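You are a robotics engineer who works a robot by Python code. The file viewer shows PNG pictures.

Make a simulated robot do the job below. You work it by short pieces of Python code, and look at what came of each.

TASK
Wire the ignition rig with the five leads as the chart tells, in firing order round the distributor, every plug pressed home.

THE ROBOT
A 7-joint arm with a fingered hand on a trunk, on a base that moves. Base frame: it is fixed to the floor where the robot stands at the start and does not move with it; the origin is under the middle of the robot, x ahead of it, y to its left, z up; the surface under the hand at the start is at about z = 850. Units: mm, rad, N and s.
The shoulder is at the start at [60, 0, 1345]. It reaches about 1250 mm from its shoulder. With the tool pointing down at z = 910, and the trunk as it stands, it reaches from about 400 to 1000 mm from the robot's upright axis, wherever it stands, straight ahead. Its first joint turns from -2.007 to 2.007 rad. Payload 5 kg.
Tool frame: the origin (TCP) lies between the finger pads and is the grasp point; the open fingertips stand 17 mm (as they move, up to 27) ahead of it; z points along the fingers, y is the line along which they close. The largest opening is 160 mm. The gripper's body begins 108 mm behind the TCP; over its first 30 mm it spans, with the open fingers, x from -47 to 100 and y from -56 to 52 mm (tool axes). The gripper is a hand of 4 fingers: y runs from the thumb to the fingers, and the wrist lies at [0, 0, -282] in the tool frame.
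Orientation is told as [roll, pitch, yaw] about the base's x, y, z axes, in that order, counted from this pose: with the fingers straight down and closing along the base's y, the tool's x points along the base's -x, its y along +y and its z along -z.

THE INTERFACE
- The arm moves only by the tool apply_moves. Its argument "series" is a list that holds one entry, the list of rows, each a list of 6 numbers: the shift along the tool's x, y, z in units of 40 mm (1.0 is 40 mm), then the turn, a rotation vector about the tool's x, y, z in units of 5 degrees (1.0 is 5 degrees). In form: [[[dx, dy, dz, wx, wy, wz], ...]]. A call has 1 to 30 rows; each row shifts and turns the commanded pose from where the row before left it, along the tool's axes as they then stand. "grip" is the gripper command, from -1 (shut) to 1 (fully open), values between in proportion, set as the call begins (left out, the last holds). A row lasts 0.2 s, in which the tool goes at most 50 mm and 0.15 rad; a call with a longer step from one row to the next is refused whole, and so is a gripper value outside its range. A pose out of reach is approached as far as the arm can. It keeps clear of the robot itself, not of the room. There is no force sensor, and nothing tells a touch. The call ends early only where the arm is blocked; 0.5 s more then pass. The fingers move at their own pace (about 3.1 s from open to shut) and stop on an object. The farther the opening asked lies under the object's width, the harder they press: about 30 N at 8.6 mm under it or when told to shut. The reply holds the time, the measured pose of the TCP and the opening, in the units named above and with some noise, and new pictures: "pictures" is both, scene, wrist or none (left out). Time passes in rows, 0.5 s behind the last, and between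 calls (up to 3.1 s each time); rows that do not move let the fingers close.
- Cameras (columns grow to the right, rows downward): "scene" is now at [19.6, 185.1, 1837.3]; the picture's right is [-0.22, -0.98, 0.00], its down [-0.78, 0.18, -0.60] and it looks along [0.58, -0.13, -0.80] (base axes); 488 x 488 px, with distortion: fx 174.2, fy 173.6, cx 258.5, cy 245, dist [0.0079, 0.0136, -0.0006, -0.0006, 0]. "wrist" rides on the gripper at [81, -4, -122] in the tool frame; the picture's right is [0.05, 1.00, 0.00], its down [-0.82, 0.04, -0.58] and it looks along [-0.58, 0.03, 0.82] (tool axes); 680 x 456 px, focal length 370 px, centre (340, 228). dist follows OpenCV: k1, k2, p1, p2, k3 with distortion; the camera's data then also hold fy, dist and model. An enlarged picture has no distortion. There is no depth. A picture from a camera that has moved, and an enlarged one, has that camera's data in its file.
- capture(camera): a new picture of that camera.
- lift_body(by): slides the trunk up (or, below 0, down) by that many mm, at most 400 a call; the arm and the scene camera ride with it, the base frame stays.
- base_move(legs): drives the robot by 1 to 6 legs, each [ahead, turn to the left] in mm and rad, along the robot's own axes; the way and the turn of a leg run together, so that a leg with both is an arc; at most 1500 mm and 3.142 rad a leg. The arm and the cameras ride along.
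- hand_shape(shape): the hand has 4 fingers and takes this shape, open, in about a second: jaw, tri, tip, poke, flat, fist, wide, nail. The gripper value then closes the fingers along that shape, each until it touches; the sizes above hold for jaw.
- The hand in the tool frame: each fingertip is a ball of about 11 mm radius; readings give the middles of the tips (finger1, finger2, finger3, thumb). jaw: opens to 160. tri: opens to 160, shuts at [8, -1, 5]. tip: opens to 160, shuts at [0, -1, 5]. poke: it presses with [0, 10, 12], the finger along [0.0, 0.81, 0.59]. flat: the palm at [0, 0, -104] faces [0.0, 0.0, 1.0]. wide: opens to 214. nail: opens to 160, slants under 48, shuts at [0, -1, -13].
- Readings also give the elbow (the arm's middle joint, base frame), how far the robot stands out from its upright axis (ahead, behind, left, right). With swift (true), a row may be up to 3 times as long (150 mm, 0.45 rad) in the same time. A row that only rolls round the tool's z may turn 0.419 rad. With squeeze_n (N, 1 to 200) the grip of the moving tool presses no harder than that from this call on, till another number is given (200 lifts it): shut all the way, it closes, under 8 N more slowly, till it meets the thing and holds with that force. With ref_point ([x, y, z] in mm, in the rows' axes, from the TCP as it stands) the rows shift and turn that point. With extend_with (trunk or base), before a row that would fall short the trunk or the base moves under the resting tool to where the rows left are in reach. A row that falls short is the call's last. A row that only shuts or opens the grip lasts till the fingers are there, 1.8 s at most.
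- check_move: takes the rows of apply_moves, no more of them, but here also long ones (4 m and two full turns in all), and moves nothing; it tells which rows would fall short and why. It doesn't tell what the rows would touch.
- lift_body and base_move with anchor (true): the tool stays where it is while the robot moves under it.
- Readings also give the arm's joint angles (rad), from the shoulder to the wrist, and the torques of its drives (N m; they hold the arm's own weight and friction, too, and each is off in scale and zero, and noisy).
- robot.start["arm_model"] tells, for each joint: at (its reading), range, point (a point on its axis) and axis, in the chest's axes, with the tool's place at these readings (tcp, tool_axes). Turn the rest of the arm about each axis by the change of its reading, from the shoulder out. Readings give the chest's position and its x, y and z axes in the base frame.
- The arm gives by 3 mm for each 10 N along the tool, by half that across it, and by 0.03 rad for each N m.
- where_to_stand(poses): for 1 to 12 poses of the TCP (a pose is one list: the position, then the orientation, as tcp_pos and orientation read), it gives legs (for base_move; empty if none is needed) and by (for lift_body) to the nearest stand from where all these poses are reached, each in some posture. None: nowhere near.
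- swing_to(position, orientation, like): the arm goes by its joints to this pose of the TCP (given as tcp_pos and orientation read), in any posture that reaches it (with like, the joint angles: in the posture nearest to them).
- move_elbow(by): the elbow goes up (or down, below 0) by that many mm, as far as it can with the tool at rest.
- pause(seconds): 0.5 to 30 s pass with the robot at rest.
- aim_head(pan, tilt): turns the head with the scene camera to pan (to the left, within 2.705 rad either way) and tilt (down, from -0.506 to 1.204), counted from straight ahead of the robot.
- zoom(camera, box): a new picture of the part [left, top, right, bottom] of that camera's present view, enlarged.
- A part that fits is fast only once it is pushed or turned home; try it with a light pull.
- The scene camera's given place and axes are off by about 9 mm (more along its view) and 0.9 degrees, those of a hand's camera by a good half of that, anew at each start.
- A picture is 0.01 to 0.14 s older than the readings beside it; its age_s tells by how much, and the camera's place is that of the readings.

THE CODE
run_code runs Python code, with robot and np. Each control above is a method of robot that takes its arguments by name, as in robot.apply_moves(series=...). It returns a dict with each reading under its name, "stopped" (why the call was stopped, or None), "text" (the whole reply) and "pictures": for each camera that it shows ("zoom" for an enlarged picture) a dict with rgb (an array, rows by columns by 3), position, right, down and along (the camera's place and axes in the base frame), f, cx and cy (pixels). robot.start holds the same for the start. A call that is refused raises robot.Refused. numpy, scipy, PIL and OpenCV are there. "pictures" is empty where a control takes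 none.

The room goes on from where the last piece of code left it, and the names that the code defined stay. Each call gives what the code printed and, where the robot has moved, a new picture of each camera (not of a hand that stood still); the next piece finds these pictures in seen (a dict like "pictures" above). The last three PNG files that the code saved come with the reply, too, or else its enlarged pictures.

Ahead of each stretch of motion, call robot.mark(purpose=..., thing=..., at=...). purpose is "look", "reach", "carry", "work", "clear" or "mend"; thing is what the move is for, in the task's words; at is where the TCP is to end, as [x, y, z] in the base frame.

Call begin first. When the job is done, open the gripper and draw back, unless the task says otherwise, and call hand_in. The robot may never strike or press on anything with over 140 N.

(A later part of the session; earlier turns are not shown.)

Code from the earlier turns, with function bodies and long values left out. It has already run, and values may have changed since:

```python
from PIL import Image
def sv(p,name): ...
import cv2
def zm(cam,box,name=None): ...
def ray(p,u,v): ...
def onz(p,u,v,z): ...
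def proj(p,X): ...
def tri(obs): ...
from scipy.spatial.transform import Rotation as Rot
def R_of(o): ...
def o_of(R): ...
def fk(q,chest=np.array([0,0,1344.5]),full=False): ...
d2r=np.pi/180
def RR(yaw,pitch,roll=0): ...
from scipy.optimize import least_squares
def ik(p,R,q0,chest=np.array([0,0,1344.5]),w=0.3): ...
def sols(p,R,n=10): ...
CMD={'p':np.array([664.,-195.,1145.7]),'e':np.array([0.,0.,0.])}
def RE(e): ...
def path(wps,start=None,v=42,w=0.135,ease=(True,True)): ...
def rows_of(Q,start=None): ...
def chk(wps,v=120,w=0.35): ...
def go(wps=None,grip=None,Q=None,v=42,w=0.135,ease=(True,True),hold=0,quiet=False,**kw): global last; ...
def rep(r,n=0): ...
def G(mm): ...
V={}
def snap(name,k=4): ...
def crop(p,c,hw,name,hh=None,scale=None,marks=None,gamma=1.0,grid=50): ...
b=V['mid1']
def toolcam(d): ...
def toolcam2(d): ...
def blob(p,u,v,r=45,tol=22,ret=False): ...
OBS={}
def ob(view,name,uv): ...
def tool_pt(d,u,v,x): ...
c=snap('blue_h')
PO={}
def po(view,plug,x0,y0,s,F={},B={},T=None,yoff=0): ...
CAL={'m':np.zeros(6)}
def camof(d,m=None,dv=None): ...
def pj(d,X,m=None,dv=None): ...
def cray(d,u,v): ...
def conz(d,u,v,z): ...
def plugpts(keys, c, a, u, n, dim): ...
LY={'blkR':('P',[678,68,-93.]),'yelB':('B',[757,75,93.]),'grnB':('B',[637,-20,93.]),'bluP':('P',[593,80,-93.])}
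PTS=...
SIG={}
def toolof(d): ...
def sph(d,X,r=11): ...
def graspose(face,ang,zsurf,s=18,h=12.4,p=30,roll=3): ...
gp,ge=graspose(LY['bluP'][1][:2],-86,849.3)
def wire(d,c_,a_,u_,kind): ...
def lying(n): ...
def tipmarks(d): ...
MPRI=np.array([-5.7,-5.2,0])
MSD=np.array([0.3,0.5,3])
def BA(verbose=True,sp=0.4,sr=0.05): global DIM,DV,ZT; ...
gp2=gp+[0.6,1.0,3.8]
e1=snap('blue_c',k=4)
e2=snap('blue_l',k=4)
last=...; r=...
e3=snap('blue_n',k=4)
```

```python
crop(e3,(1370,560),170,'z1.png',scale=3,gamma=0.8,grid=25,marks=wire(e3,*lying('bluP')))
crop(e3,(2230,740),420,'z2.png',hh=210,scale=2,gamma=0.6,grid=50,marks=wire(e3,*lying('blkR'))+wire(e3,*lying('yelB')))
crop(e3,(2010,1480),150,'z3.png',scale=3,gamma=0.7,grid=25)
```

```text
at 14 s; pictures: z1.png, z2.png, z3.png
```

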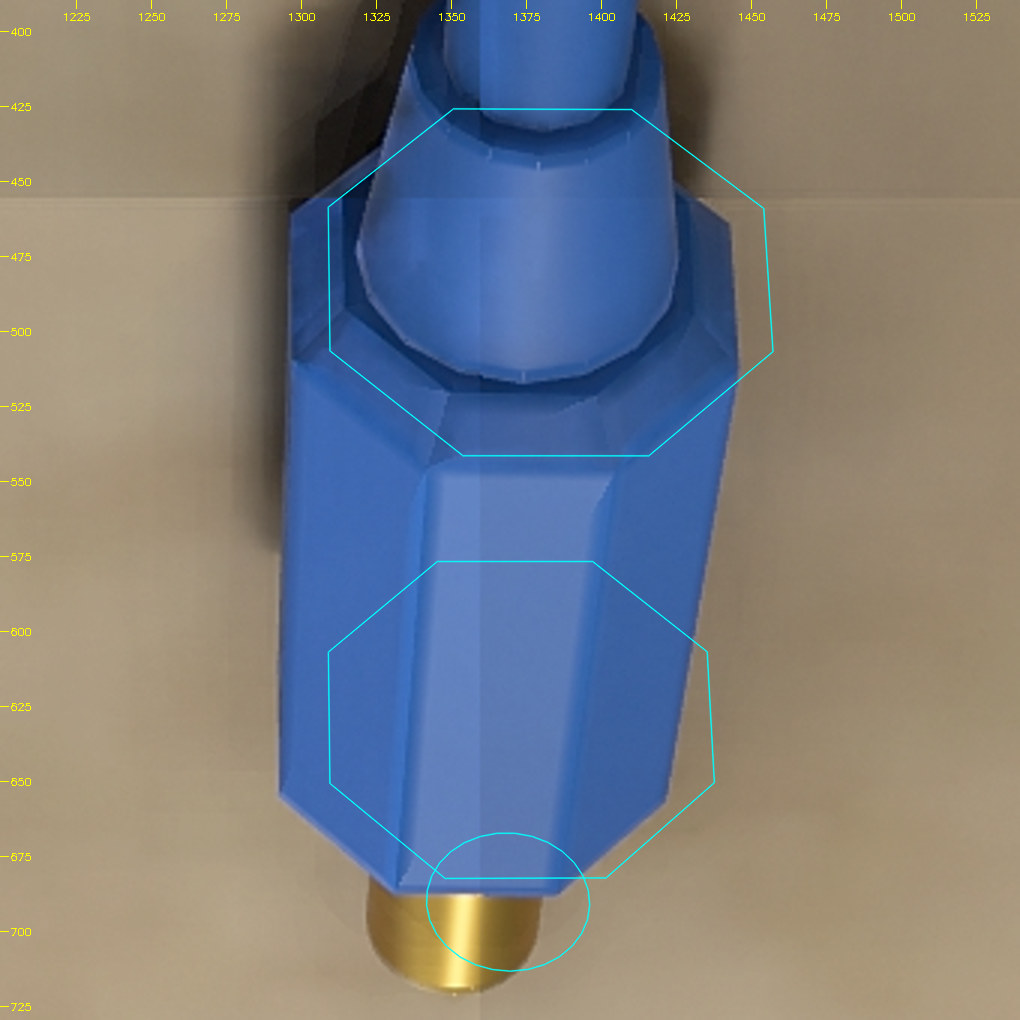

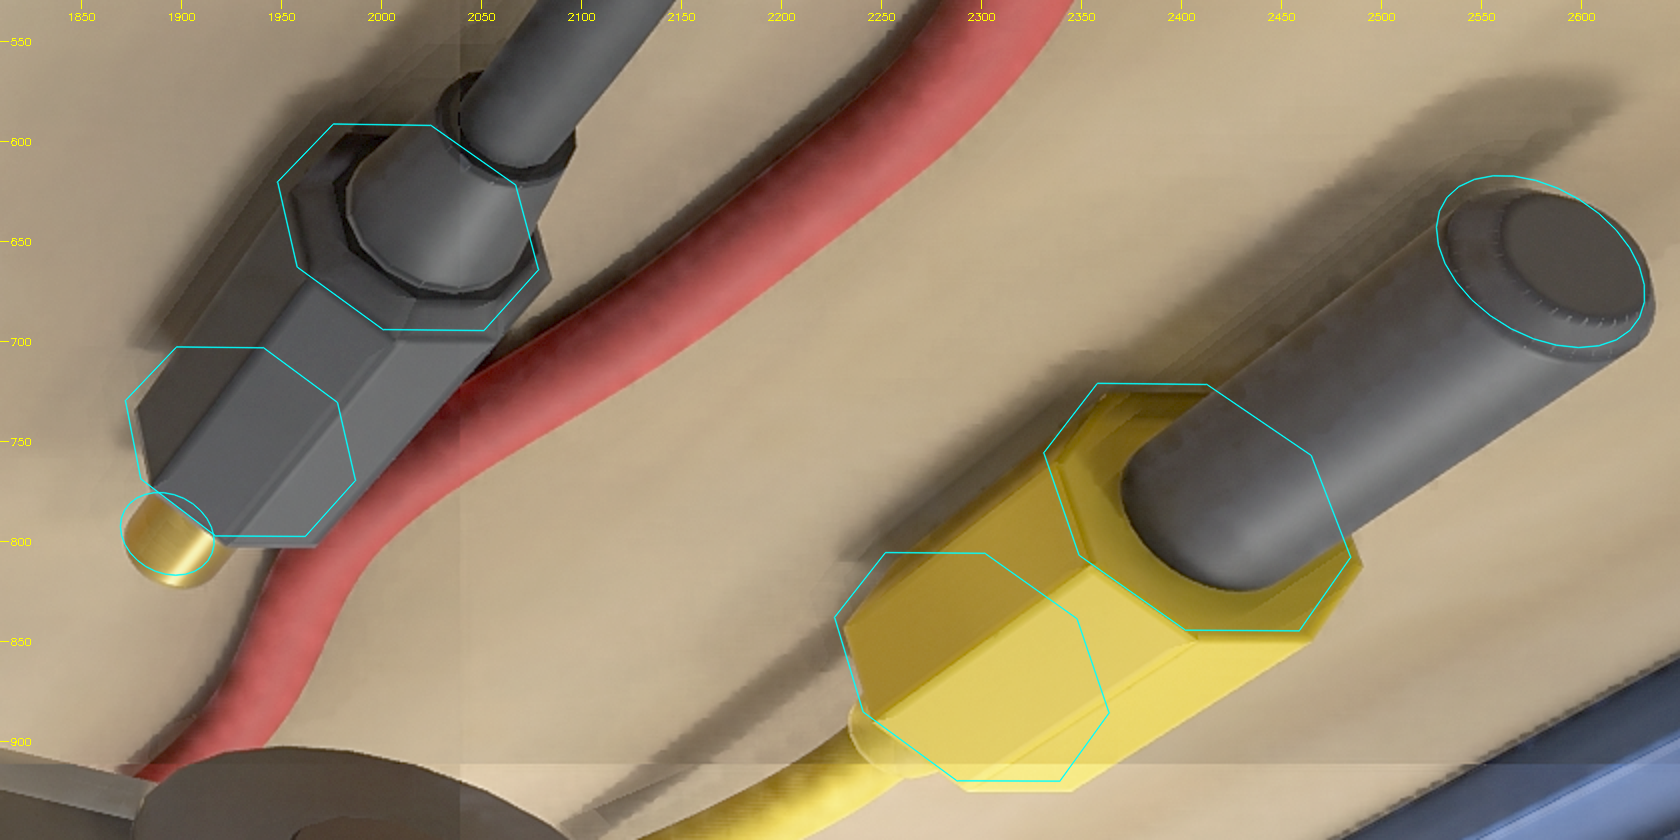

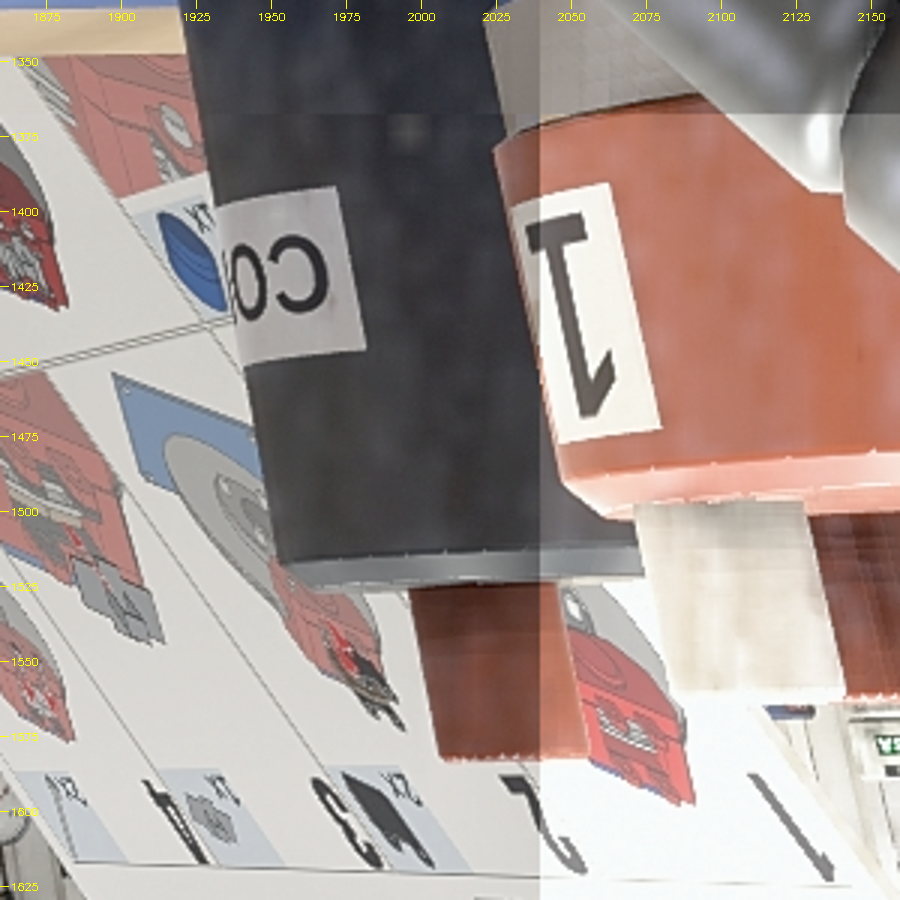

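```python
po('blue_n','bluP2',1200,390,3,B={-112.5:(291,213),-67.5:(292,361),-22.5:(429,467),22.5:(617,470),67.5:(739,368),112.5:(731,224)},F={-67.5:(279,796),-22.5:(393,894),22.5:(558,896),67.5:(667,801)})
po('blue_n','yelB',1810,530,2,F={-157.5:(1108,393),-112.5:(1054,463),-67.5:(1090,566),-22.5:(1197,640),22.5:(1312,640),67.5:(1363,567)},B={-112.5:(843,627),-67.5:(874,722),-22.5:(968,791),22.5:(1072,792)},T=(1568,255))
po('blue_n','blkR',1810,530,2,B={-112.5:(288,192),-67.5:(308,276),-22.5:(394,339),22.5:(496,340),67.5:(552,279)},F={-112.5:(135,410),-67.5:(151,487),-22.5:(226,546),22.5:(317,547)})
LY['bluP2']=('P',np.array([584,86.5,-85.3]))
ob('blue_n','coil',(2031,1583));SIG[('blue_n','coil')]=1.5;ob('blue_n','near',(2113.5,1564));SIG[('blue_n','near')]=1.5
PTS['coil']=[940,-437,975]
MPRI=np.array([-5.7,-4.6,0])
BA()
NP=np.array([-0.7,-1.5,-12.6])
def graspose(face,ang,zsurf,s=20,h=15,p=15,roll=0):
    a_=np.array([np.cos(ang*d2r),np.sin(ang*d2r),0]);e=np.array([ang,-p,roll],float)
    X=np.array([face[0],face[1],zsurf+h])-s*a_
    return X-RE(e)@NP,e
f_=LY['bluP2'][1]
gp,ge=graspose(f_[:2],f_[2],ZT);print(gp,ge)
robot.mark(purpose='reach',thing='blue lead, pin plug',at=gp.tolist())
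go([(gp+[0,1,16],ge),(gp,ge)],v=18,w=0.1)
d=snap('blue_g2');print(toolof(d)[0]-d['cp'])
p,R=toolof(d)
for i in (0,1,2,3): print(i,(p+R@d['tips'][i])-[0,0,ZT])
crop(d,(1400,850),420,'z1.png',hh=300,scale=1.7,gamma=0.7,marks=tipmarks(d)+wire(d,*lying('bluP2')))
```

```text
mount [-5.73 -4.69 -0.98 -0.17  0.18 -0.06] sd [0.29 0.46 0.75 0.05 0.08 0.07] zt 850.57 0.64
 dv blue_g [-0.27 -0.12 -0.23  0.01  0.01 -0.02]
 dv blue_h [ 0.4   0.4   0.86 -0.06 -0.01  0.  ]
 dv blue_n [-0.34 -0.21 -0.63  0.03  0.01  0.  ]
 dv mid1 [ 0.36 -0.02 -0.23  0.02 -0.01 -0.03]
 dv start [-0.13 -0.02  0.34  0.01 -0.    0.05]
near [ 896.75 -299.11  969.19]
right [ 934.58 -332.89  969.45]
centre [ 932.52 -296.88  981.45]
left [ 930.5  -260.84  969.39]
far [ 968.66 -294.77  969.44]
w2 [914.19  13.63 949.39]
b21f [947.85  55.62 949.05]
b21n [876.27  51.45 948.43]
coil [ 941.26 -437.76  975.09]
blkR [674.6   62.97 -86.57]
yelB [752.65  63.48  93.25]
grnB [633.87 -30.54  93.23]
bluP [586.43  87.15 -85.29]
bluP2 [583.8   87.08 -86.94]
bad {}
[584.37 104.55 853.22] [-86.94 -15.     0.  ]
rows 6 t 16.2 tcp [584.5, 104.3, 853.8] err [ 0.13 -0.25  0.58] rot [-0.07 -0.    0.2 ] w 30.1 
 q [-0.482, 1.016, -0.176, 2.002, -0.429, 0.237, 0.749] tq [0.05, -44.34, -1.56, -4.26, -0.13, 0.21, -0.2] 
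 tips [-1.0, 24.7, -12.2] [0.4, -28.2, -13.7] chest [0.3, -0.4, 1346.3]
[-0.04  0.1  -0.61]
0 [706.47 144.92   9.71]
1 [608.88 108.22  14.05]
2 [710.78  86.36  24.36]
3 [555.97 106.99  15.21]
at 16 s; pictures: scene, wrist, z1.png
```

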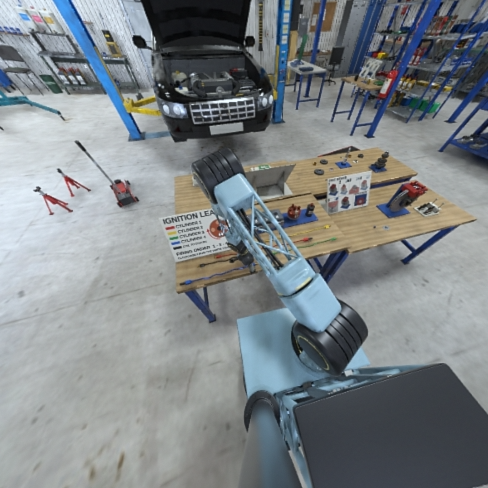

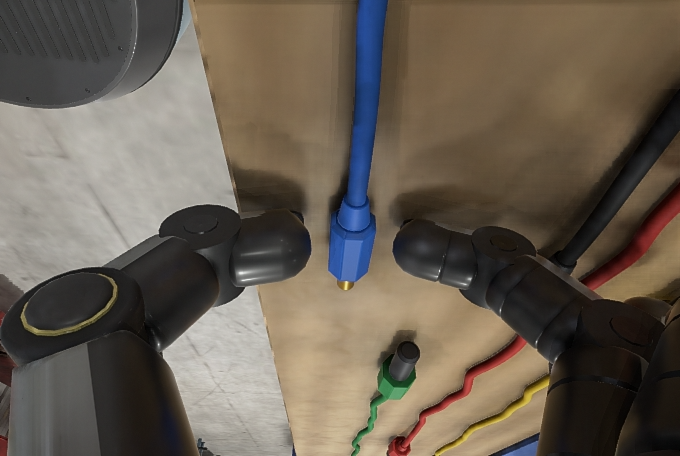

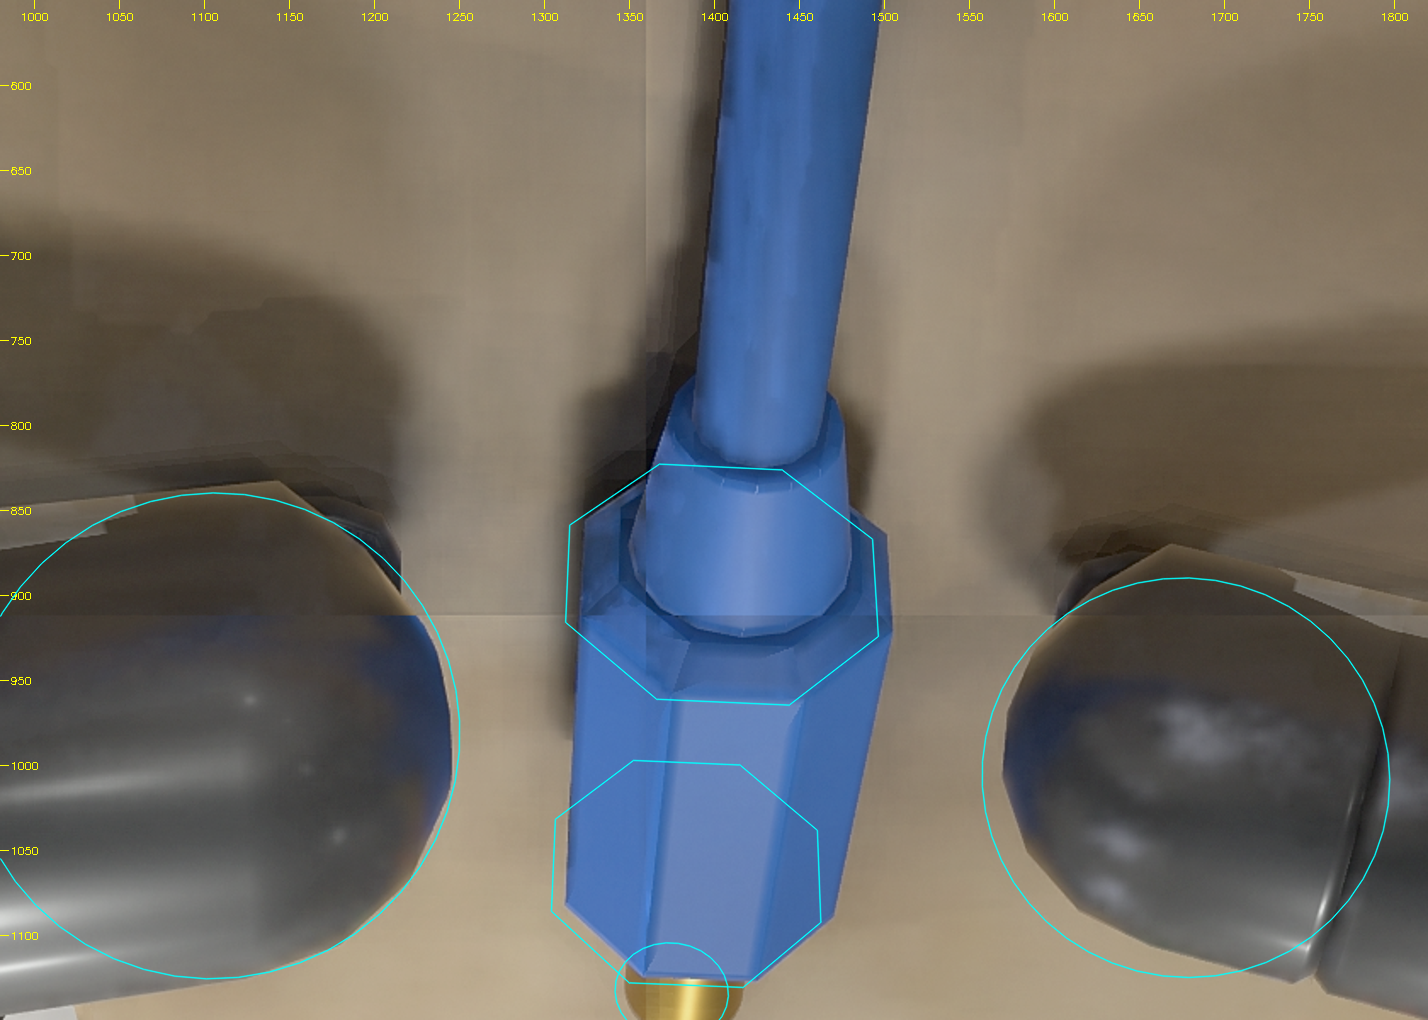

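```python
gp2=gp+[0.4,0,-1.0]
go([(gp2,ge)],grip=-1,hold=5,squeeze_n=8)
d=snap('blue_c2');print(toolof(d)[0]-d['cp'],last['fingertips'])
crop(d,(1400,950),420,'z1.png',hh=300,scale=1.7,gamma=0.7,marks=tipmarks(d))
```

```text
rows 1 t 17.9 tcp [584.3, 105.0, 854.4] err [-0.47  0.45  2.18] rot [ 0.19 -0.54  0.17] w 9.2 
 q [-0.489, 1.016, -0.183, 2.005, -0.429, 0.223, 0.754] tq [-0.76, -40.97, -1.76, -2.73, -0.18, 1.02, -0.29] 
 tips [0.3, 14.3, -12.4] [-0.1, -20.6, -12.8] chest [0.3, -0.4, 1346.3]
[0.08 0.69 3.12] [[30.3, 121.1, -12.7], [0.3, 14.3, -12.4], [-29.7, 112.7, -6.1], [-0.1, -20.6, -12.8]]
at 18 s; pictures: scene, wrist, z1.png
```

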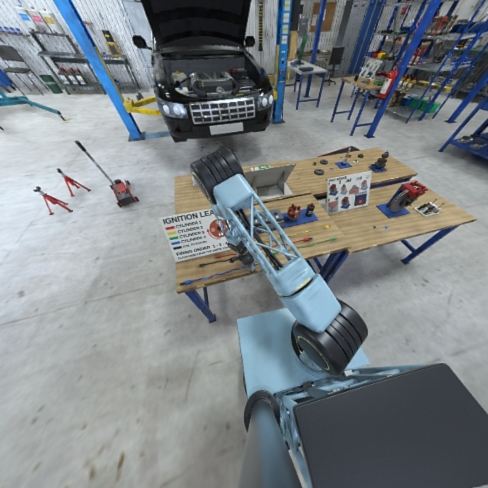

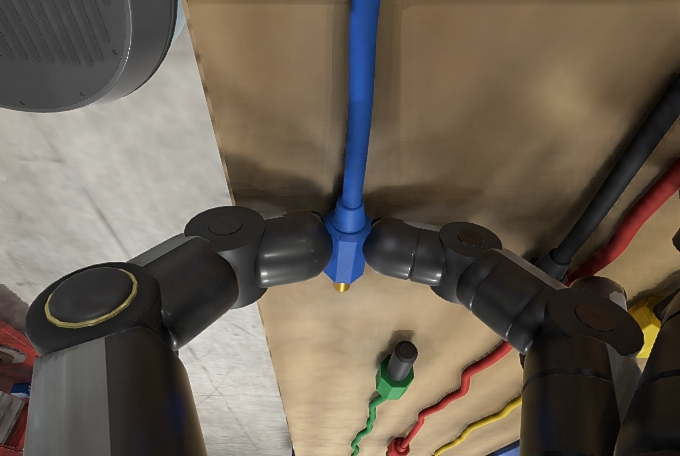

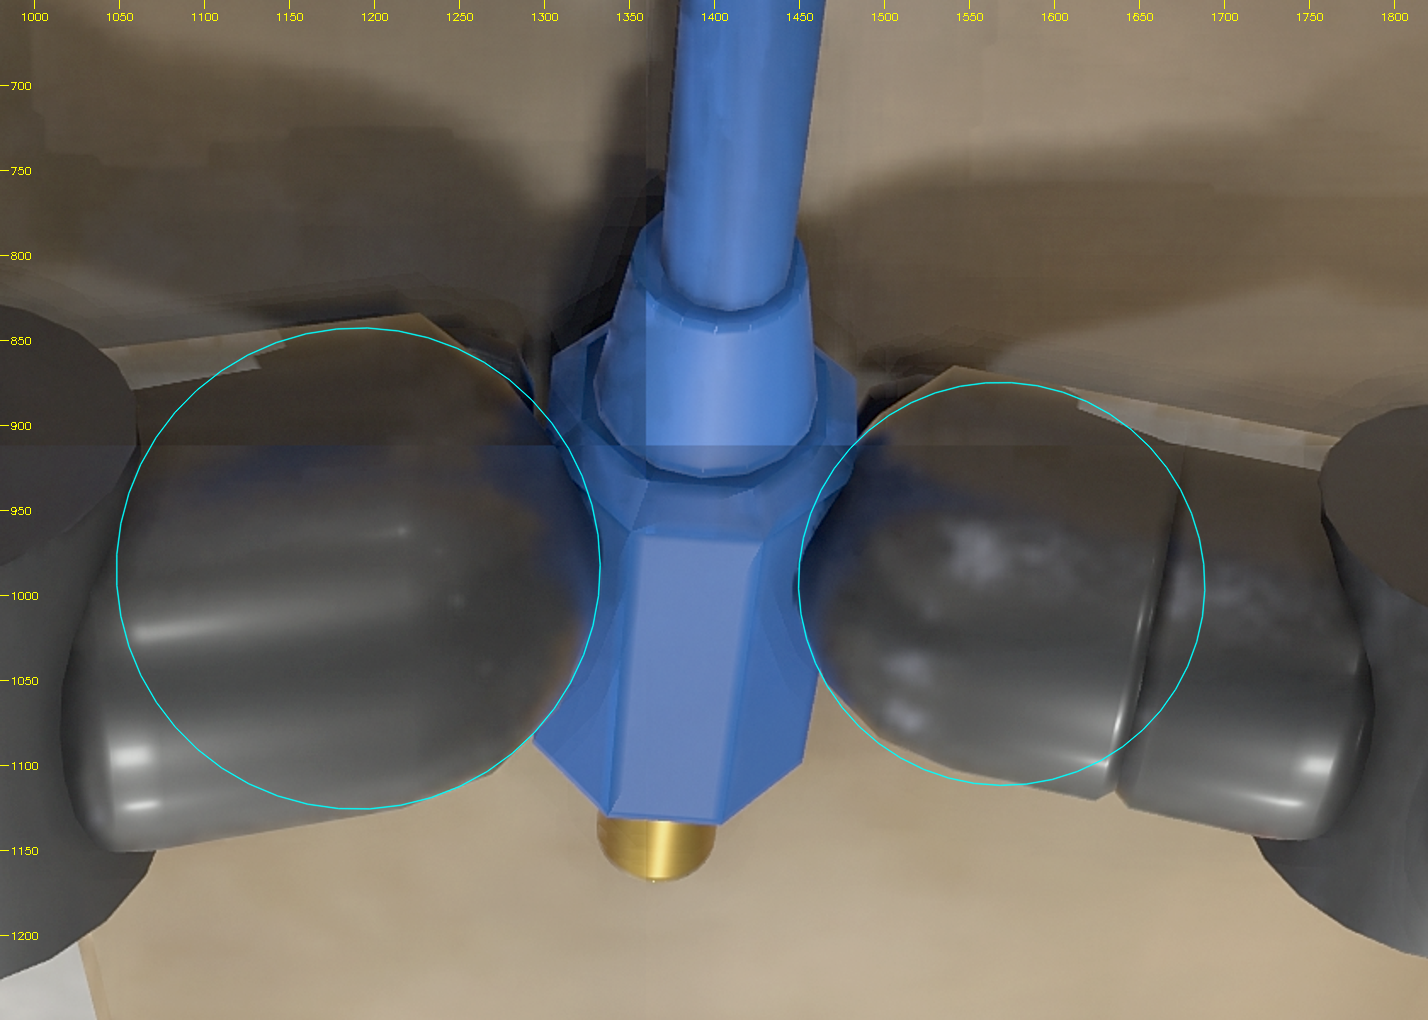

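```python
robot.mark(purpose='carry',thing='blue lead, pin plug',at=[968.6,-295,990])
go([(gp2+[0,2,36],ge)],v=9)
d=snap('blue_l2');print(toolof(d)[0]-d['cp'],last['fingertips'])
crop(d,(1400,950),420,'z1.png',hh=300,scale=1.7,gamma=0.7,marks=tipmarks(d))
```

```text
rows 6 t 19.8 tcp [586.9, 107.1, 888.7] err [2.13 0.55 0.48] rot [-0.08  0.16  0.21] w 9.1 
 q [-0.473, 0.944, -0.164, 2.028, -0.424, 0.283, 0.728] tq [-0.37, -43.83, -1.59, -5.89, -0.22, 0.15, -0.21] 
 tips [0.3, 14.3, -12.4] [-0.1, -20.6, -12.8] chest [0.2, -0.3, 1346.2]
[0.12 0.19 0.09] [[30.1, 95.9, 4.4], [0.3, 14.3, -12.4], [-29.7, 95.2, 4.4], [-0.1, -20.6, -12.8]]
at 20 s; pictures: scene, wrist, z1.png
```

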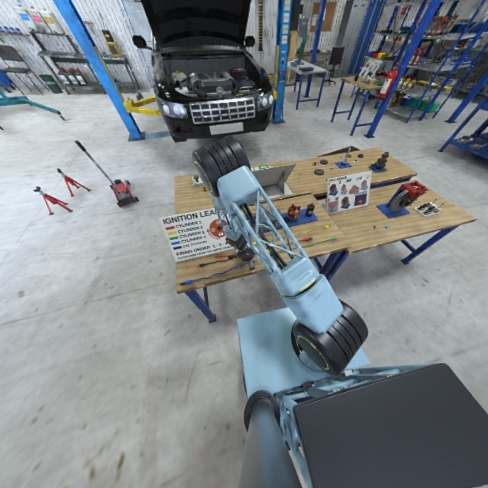

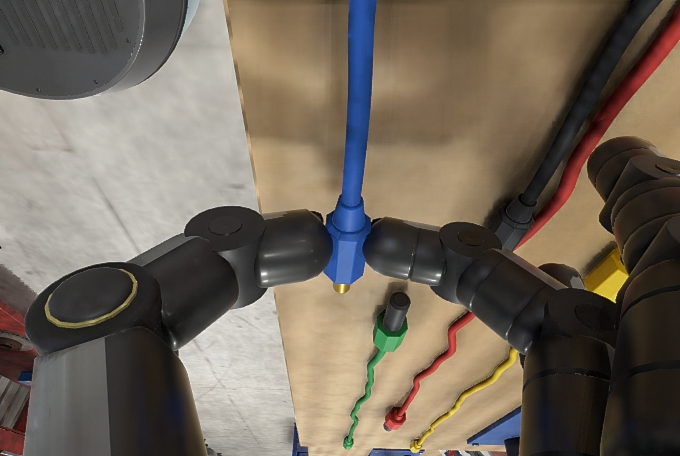

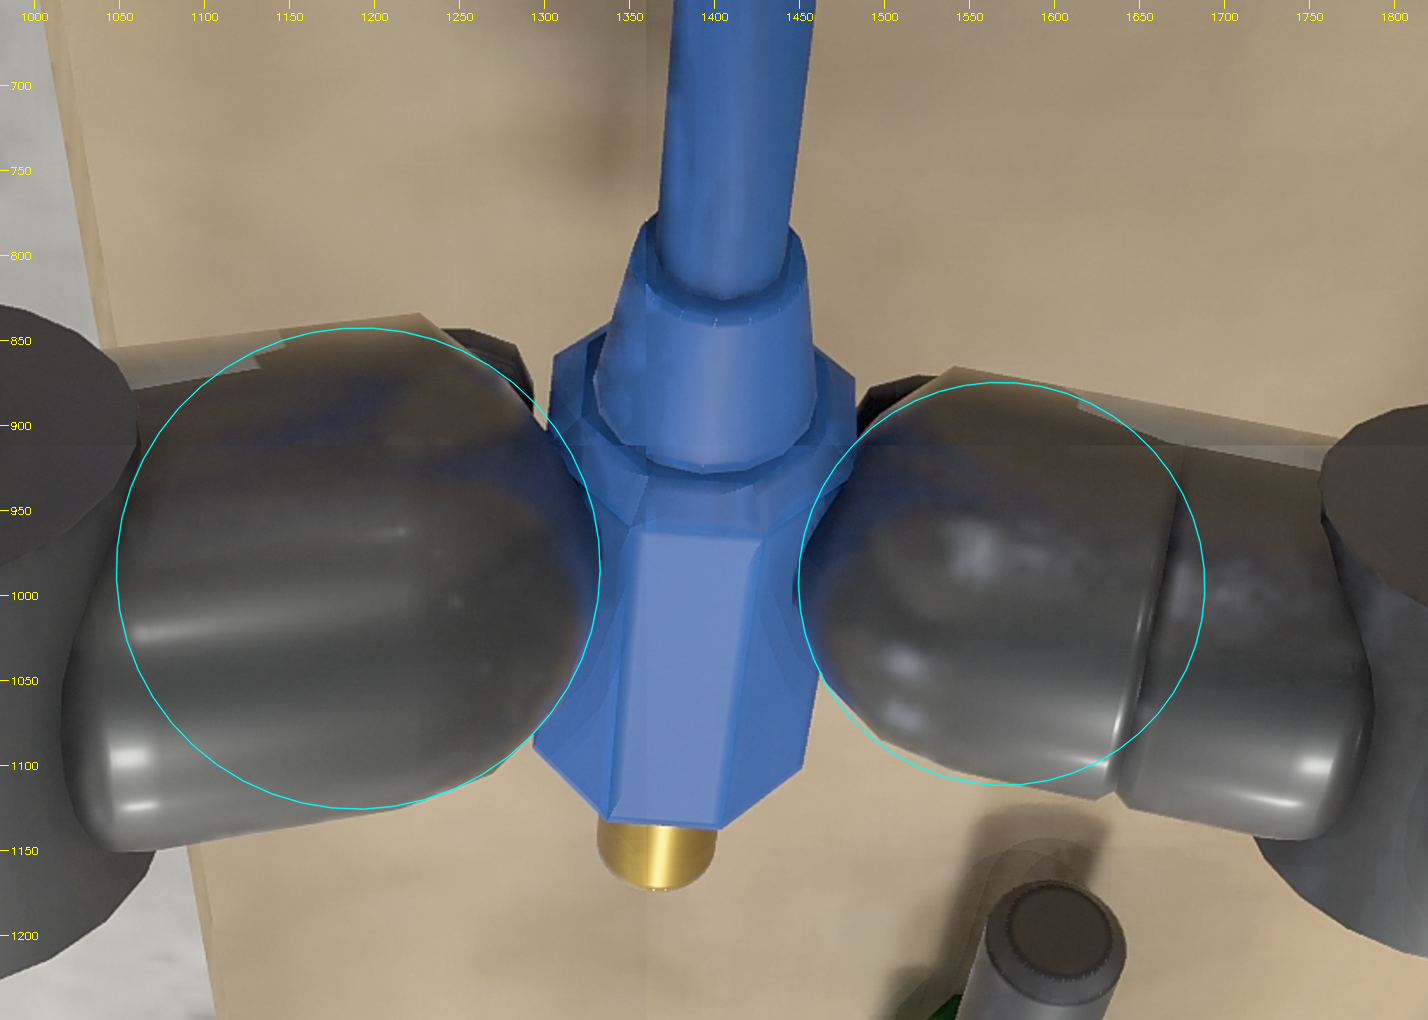

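```python
c_=robot.check_move(series=[[[0]*6]]);print(c_['text'])
go([(gp2+[0,3,48],ge)],v=9,grip=-1,squeeze_n=25,hold=3)
d=snap('blue_l3');print(toolof(d)[0]-d['cp'],last['fingertips'])
crop(d,(1400,950),420,'z1.png',hh=300,scale=1.7,gamma=0.7,marks=tipmarks(d))
```

```text
every row is in reach
fingertips at the last pose, as now bent (base frame): [[679.0, 140.0, 877.0], [599.0, 111.0, 900.0], [682.0, 82.0, 893.0], [565.0, 109.0, 901.0]]
rows 3 t 21.5 tcp [587.1, 107.6, 900.0] err [ 2.33  0.05 -0.22] rot [-0.08  0.16  0.21] w 8.7 
 q [-0.471, 0.922, -0.161, 2.035, -0.422, 0.298, 0.721] tq [-0.27, -42.61, -1.31, -6.35, -0.17, 0.33, -0.11] 
 tips [0.3, 14.3, -12.4] [-0.2, -19.4, -13.9] chest [0.3, -0.3, 1346.2]
[1.84 0.54 0.44] [[29.4, 94.6, 4.0], [0.3, 14.3, -12.4], [-29.7, 95.2, 4.4], [-0.2, -19.4, -13.9]]
at 22 s; pictures: scene, wrist, z1.png
```

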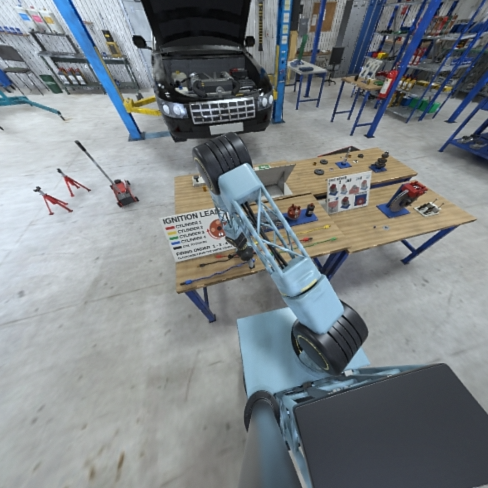

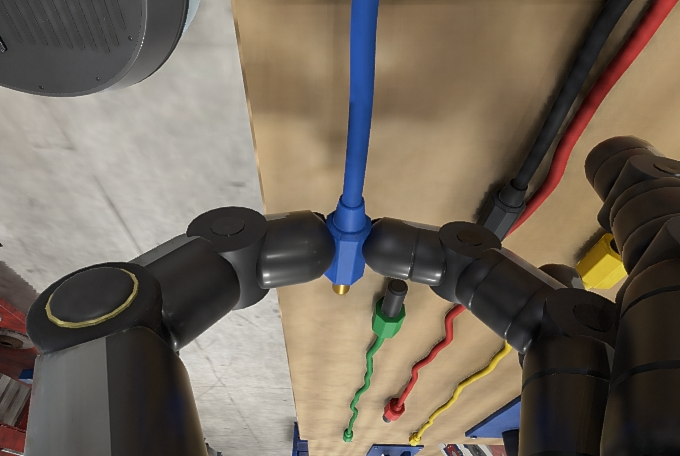

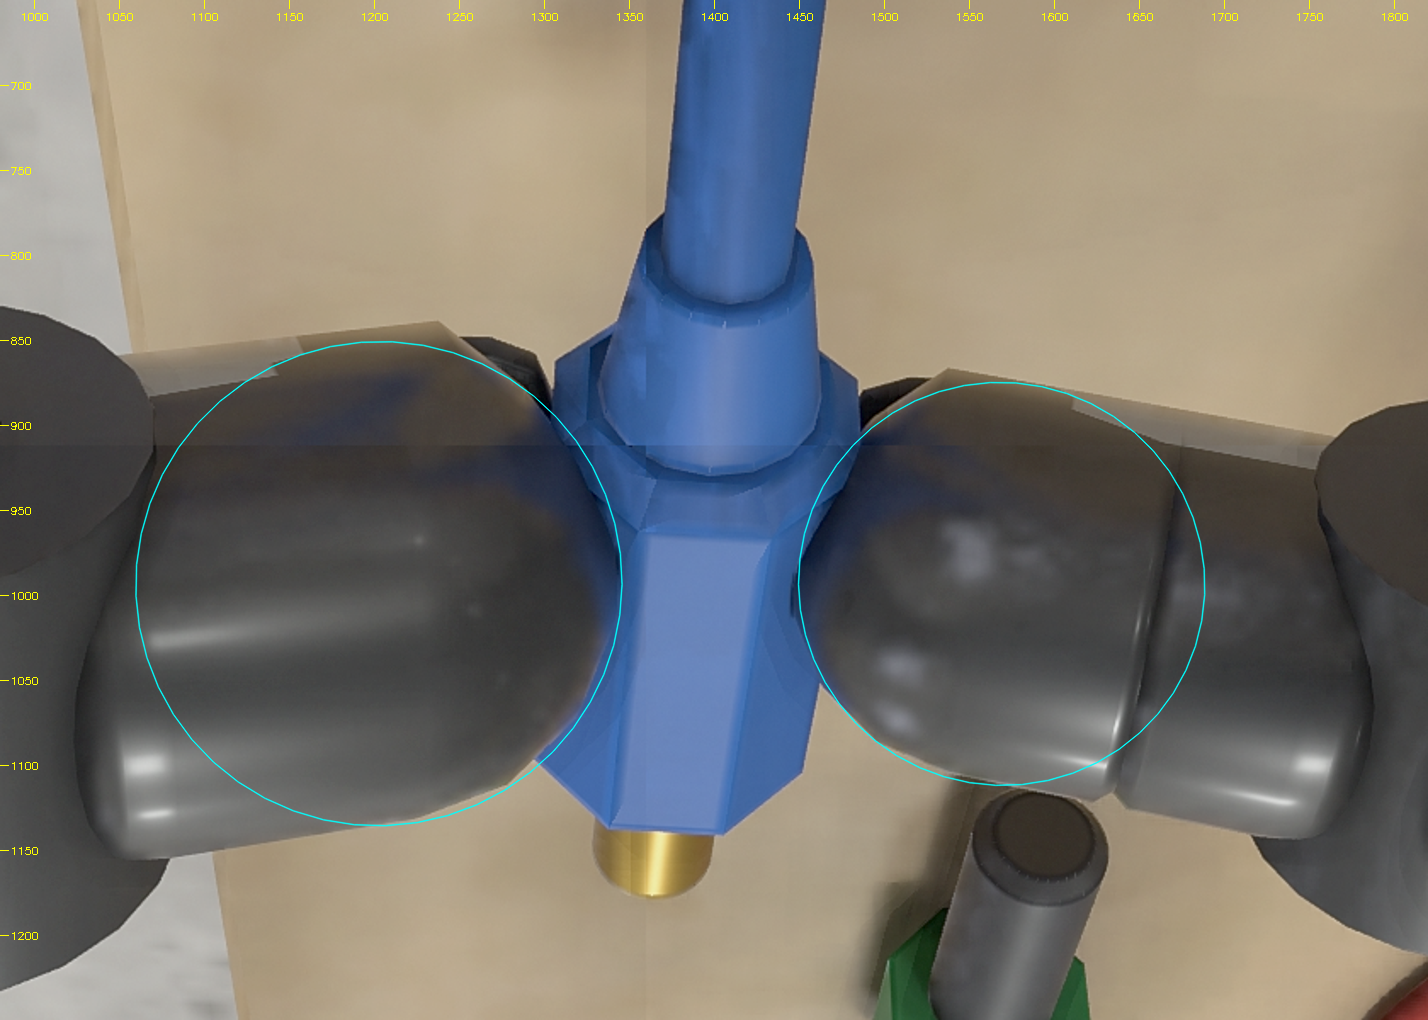

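```python
def zsnap(box,name=None):
    z=robot.zoom(camera='wrist',box=[float(x) for x in box])['pictures']['zoom']
    d=dict(z);d.update(tcp=np.array(last['tcp_pos']),ori=np.array(last['orientation']),cp=CMD['p'].copy(),ce=CMD['e'].copy(),tips=np.array(last['fingertips']))
    if name:V[name]=d
    return d
GEO={'P':dict(Rc=9.,L=28.,ch=2.,Rb=7.,r=3.8,Ls=16.,tc=1.4,r1=5.5,r2=4.2,Lr=40.),'B':dict(Rc=12.,L=28.,ch=2.,Rb=10.,r=7.,Ls=35.,tc=2.,r1=5.5,r2=4.2,Lr=40.)}
def frame(a_,u_):
    a_=a_/np.linalg.norm(a_);u_=u_-a_*(u_@a_);u_/=np.linalg.norm(u_);return np.c_[u_,np.cross(a_,u_),a_]   # columns u,n,a
def inside(Q,g):
    # points (local u,n,s) strictly inside the plug solid
    ph=np.arange(8)*45*d2r;N=np.c_[np.cos(ph),np.sin(ph)]
    ro=(Q[...,:2]@N.T).max(-1)/np.cos(22.5*d2r);s=Q[...,2];rr=np.linalg.norm(Q[...,:2],axis=-1);e=0.12
    Rs=np.where(s>-g['L'],g['Rc'],g['Rc']+(s+g['L'])*(g['Rc']-g['Rb'])/g['ch'])
    m=(s<-e)&(s>-g['L']-g['ch']+e)&(ro<Rs-e)
    m|=(s>=-e)&(s<g['Ls']-e)&(rr<np.minimum(g['r'],g['r']-(s-g['Ls']+g['tc']))-e)
    m|=(s<=-g['L']-g['ch']+e)&(s>-g['Lr'])&(rr<g['r1']+(g['r2']-g['r1'])*(-s-30)/(g['Lr']-30)+0.3)
    m|=(s<=-g['Lr'])&(s>-g['Lr']-25)&(rr<4.5)
    return m
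def model_edges(g,ol):
    # samples (point, tangent, weight) in the local frame; ol: camera in the local frame
    P=[];T=[];W=[]
    def seg(a_,b_,n,w):
        for t in (np.arange(n)+0.5)/n: P.append(a_+(b_-a_)*t);T.append((b_-a_)/np.linalg.norm(b_-a_));W.append(w)
    vx=lambda k,R,s:np.array([R*np.cos((k*45+22.5)*d2r),R*np.sin((k*45+22.5)*d2r),s])
    fn=lambda k:np.array([np.cos(k*45*d2r),np.sin(k*45*d2r),0]) # face between vertex k-1 and k
    ff=lambda k:fn(k)@(ol-fn(k)*g['Rc']*0.924)>0
    for k in range(8):
        if ff(k) or ff(k+1): seg(vx(k,g['Rc'],-1),vx(k,g['Rc'],-g['L']+1),12,1. if ff(k)!=ff(k+1) else 0.35)
        seg(vx(k-1,g['Rc'],0),vx(k,g['Rc'],0),5,1. if (ff(k)!=(ol[2]>0)) else 0.4)
        seg(vx(k-1,g['Rc'],-g['L']),vx(k,g['Rc'],-g['L']),5,0.4 if ff(k) else 1.)
        seg(vx(k-1,g['Rb'],-g['L']-g['ch']),vx(k,g['Rb'],-g['L']-g['ch']),3,0.4)
    D=np.linalg.norm(ol[:2]);an=np.arctan2(ol[1],ol[0]);da=np.arccos(min(1,g['r']/D))
    for sg in (-1,1):
        q=g['r']*np.array([np.cos(an+sg*da),np.sin(an+sg*da),0]);seg(q+[0,0,0.5],q+[0,0,g['Ls']-g['tc']],12 if g['Ls']<20 else 20,1.)
    for rr,s in ((g['r'],g['Ls']-g['tc']),(g['r']-g['tc'],g['Ls'])):
        for t in np.arange(0,360,12)*d2r:
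            p=np.array([rr*np.cos(t),rr*np.sin(t),s]);rad=np.array([np.cos(t),np.sin(t),0]);n1=(rad+[0,0,1]);n2=rad if rr==g['r'] else np.array([0,0,1.])
            if (n1@(ol-p)>0)!=(n2@(ol-p)>0): P.append(p);T.append(np.array([-np.sin(t),np.cos(t),0]));W.append(1.)
    P,T,W=np.array(P),np.array(T),np.array(W)
    w=ol-P;w/=np.linalg.norm(w,axis=1)[:,None]
    occ=inside(P[:,None,:]+w[:,None,:]*np.arange(0.5,70,0.5)[None,:,None],g).any(1)
    return P[~occ],T[~occ],W[~occ]
def finger_occ(d,X,pad=0.8):
    p,R=toolof(d);o,_=camof(d);w=X-o;L=np.linalg.norm(w,axis=1);w=w/L[:,None];m=np.zeros(len(X),bool)
    for i,r,sg in ((1,11,1),(3,13,-1)):
        for k in (0,6,12,20,30):
            c_=p+R@(d['tips'][i]+np.array([0,sg*0.88,-0.47])*k)-o;t=w@c_
            m|=(np.linalg.norm(c_-w*t[:,None],axis=1)<r+pad)&(t<L+8)
    return m
def edge_search(img,uv,nrm,rng):
    s=np.arange(-rng-1,rng+1.01,0.5);X=uv[:,None,:]+nrm[:,None,:]*s[None,:,None]-0.5;tg=np.c_[-nrm[:,1],nrm[:,0]]
    I=0
    for k in (-1.5,0,1.5):
        Y=(X+tg[:,None,:]*k).astype(np.float32);I=I+cv2.remap(img,Y[...,0],Y[...,1],cv2.INTER_LINEAR,borderMode=cv2.BORDER_REPLICATE)/3
    Gd=np.linalg.norm(I[:,2:]-I[:,:-2],axis=2);ss=s[1:-1]
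    j=np.clip((Gd*np.exp(-0.5*(ss/(0.8*rng))**2))[:,1:-1].argmax(1)+1,1,len(ss)-2);i=np.arange(len(uv))
    a0,a1,a2=Gd[i,j-1],Gd[i,j],Gd[i,j+1];den=np.minimum(a0-2*a1+a2,-1e-6)
    return ss[j]+np.clip(0.25*(a0-a2)/den,-0.5,0.5),a1
def prep(d):
    if 'fimg' not in d: d['fimg']=cv2.GaussianBlur((255*(d['rgb']/255.)**0.7).astype(np.float32),(0,0),0.8)
    return d['fimg']
def fitplug(d,c_,F,kind,mode='free',rngs=(14,9,6,4,3,2.5),fing=True,extra=None,prior=None):
    g=dict(GEO[kind]);img=prep(d);o,C=camof(d);c_=np.array(c_,float);c0,F0=c_.copy(),F.copy();extra=extra or []
    for rng in rngs:
        ol=F.T@(o-c_);P,T,W=model_edges(g,ol);X=c_+P@F.T;uv=pj(d,X)
        ok=(uv[:,0]>4)&(uv[:,1]>4)&(uv[:,0]<img.shape[1]-4)&(uv[:,1]<img.shape[0]-4)
        if fing: ok&=~finger_occ(d,X)
        P,T,W,X,uv=P[ok],T[ok],W[ok],X[ok],uv[ok]
        t=pj(d,X+T@F.T*0.1)-uv;t/=np.linalg.norm(t,axis=1)[:,None];nrm=np.c_[-t[:,1],t[:,0]]
        off,st=edge_search(img,uv,nrm,rng);tgt=uv+nrm*off[:,None];w=W*np.clip(st/8,0,1)
        def mk(x):
            if mode=='lying': return c_+[x[0],x[1],0],Rot.from_rotvec([0,0,x[5]*d2r]).as_matrix()@F
            return c_+x[:3],Rot.from_rotvec(x[3:6]*d2r).as_matrix()@F
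        def f(x):
            cc,FF=mk(x);r=((pj(d,cc+P@FF.T)-tgt)*nrm).sum(1)*w
            pr=prior(cc,FF) if prior else []
            return np.r_[r,x[:3]*0.05,x[3:6]*0.03,pr]
        s=least_squares(f,np.zeros(6),loss='cauchy',f_scale=max(0.7,rng/5));c_,F=mk(s.x)
    r=((pj(d,c_+P@F.T)-tgt)*nrm).sum(1)
    sd=np.sqrt(np.diag(np.linalg.inv(s.jac.T@s.jac)))*0.7
    return dict(c=c_,F=F,tip=c_+F[:,2]*g['Ls'],uv=pj(d,c_+P@F.T),tgt=tgt,r=r,w=w,P=P,sd=sd,kind=kind,rms=float(np.sqrt(np.median(r[w>0.3]**2))))
def show(d,fit,name,marks=None,gamma=0.7,s=2,box=None):
    a_=np.ascontiguousarray((255*(d['rgb']/255.)**gamma).astype(np.uint8));x0=y0=0
    if box is not None: x0,y0,x1,y1=[int(t) for t in box];a_=a_[max(y0,0):y1,max(x0,0):x1];x0=max(x0,0);y0=max(y0,0)
    a_=cv2.resize(a_,None,fx=s,fy=s,interpolation=cv2.INTER_CUBIC)
    for ft in (fit if isinstance(fit,list) else [fit] if fit else []):
        for (u,v),r in zip(ft['uv'],ft['r']): cv2.circle(a_,(int(((u-x0)*s-0.5)*16),int(((v-y0)*s-0.5)*16)),24,(0,255,0) if abs(r)<1.2 else (255,0,255),-1,cv2.LINE_AA,4)
    for m in (marks or []):
        pts=(np.atleast_2d(m)-[x0,y0])*s-0.5
        if len(pts)==1: cv2.drawMarker(a_,tuple(int(round(t)) for t in pts[0]),(0,255,255),cv2.MARKER_CROSS,12,1)
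        else: cv2.polylines(a_,[np.round(pts*16).astype(np.int32)],False,(0,255,255),1,cv2.LINE_AA,4)
    Image.fromarray(a_).save(name)
def intool(d,fit):
    p,R=toolof(d);return R.T@(fit['c']-p),R.T@fit['F']
def descr(d,fit):
    ct,Ft=intool(d,fit);a_=Ft[:,2]
    print('in tool: face',ct,'tip',ct+a_*GEO[fit['kind']]['Ls'],'theta %.1f side %.1f'%(np.degrees(np.arctan2(-a_[0],a_[2])),np.degrees(np.arcsin(a_[1]))),'rms %.2f'%fit['rms'],'sd',fit['sd'])
z=zsnap([262,188,432,302]);p,R=toolof(z)
F=frame(R@np.array([-np.sin(75*d2r),0,np.cos(75*d2r)]),R@np.array([0,0,-1.]));c0=p+R@np.array([-0.7,-2,-12.6])+F[:,2]*20-F[:,0]*6.7
ft=fitplug(z,c0,F,'P');descr(z,ft);show(z,ft,'z1.png')
k,(x,y,an)=LY['bluP'];c1,a1,u1,_=lying('bluP');ft2=fitplug(c,c1,frame(a1,u1),'P',fing=False);print(ft2['c'],ft2['F'][:,2],ft2['rms']);show(c,ft2,'z2.png',box=[1200,300,1500,640],s=3)
c1,a1,u1,_=lying('yelB');ft3=fitplug(b,c1,frame(a1,u1),'B',fing=False);print(ft3['c'],ft3['F'][:,2],ft3['rms']);show(b,ft3,'z3.png',box=[1800,40,2180,340],s=3)
```

```text
in tool: face [-19.01  -2.66  -2.93] tip [-34.61  -2.91   0.66] theta 77.0 side -0.9 rms 0.30 sd [0.04 0.21 0.13 0.17 0.29 0.08]
[585.91  87.21 858.17] [ 0.08 -1.   -0.  ] 0.2582086982089646
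[751.6   63.35 862.81] [-0.04  1.   -0.02] 0.24325923890519313
at 22 s; pictures: z1.png, z2.png, z3.png
```

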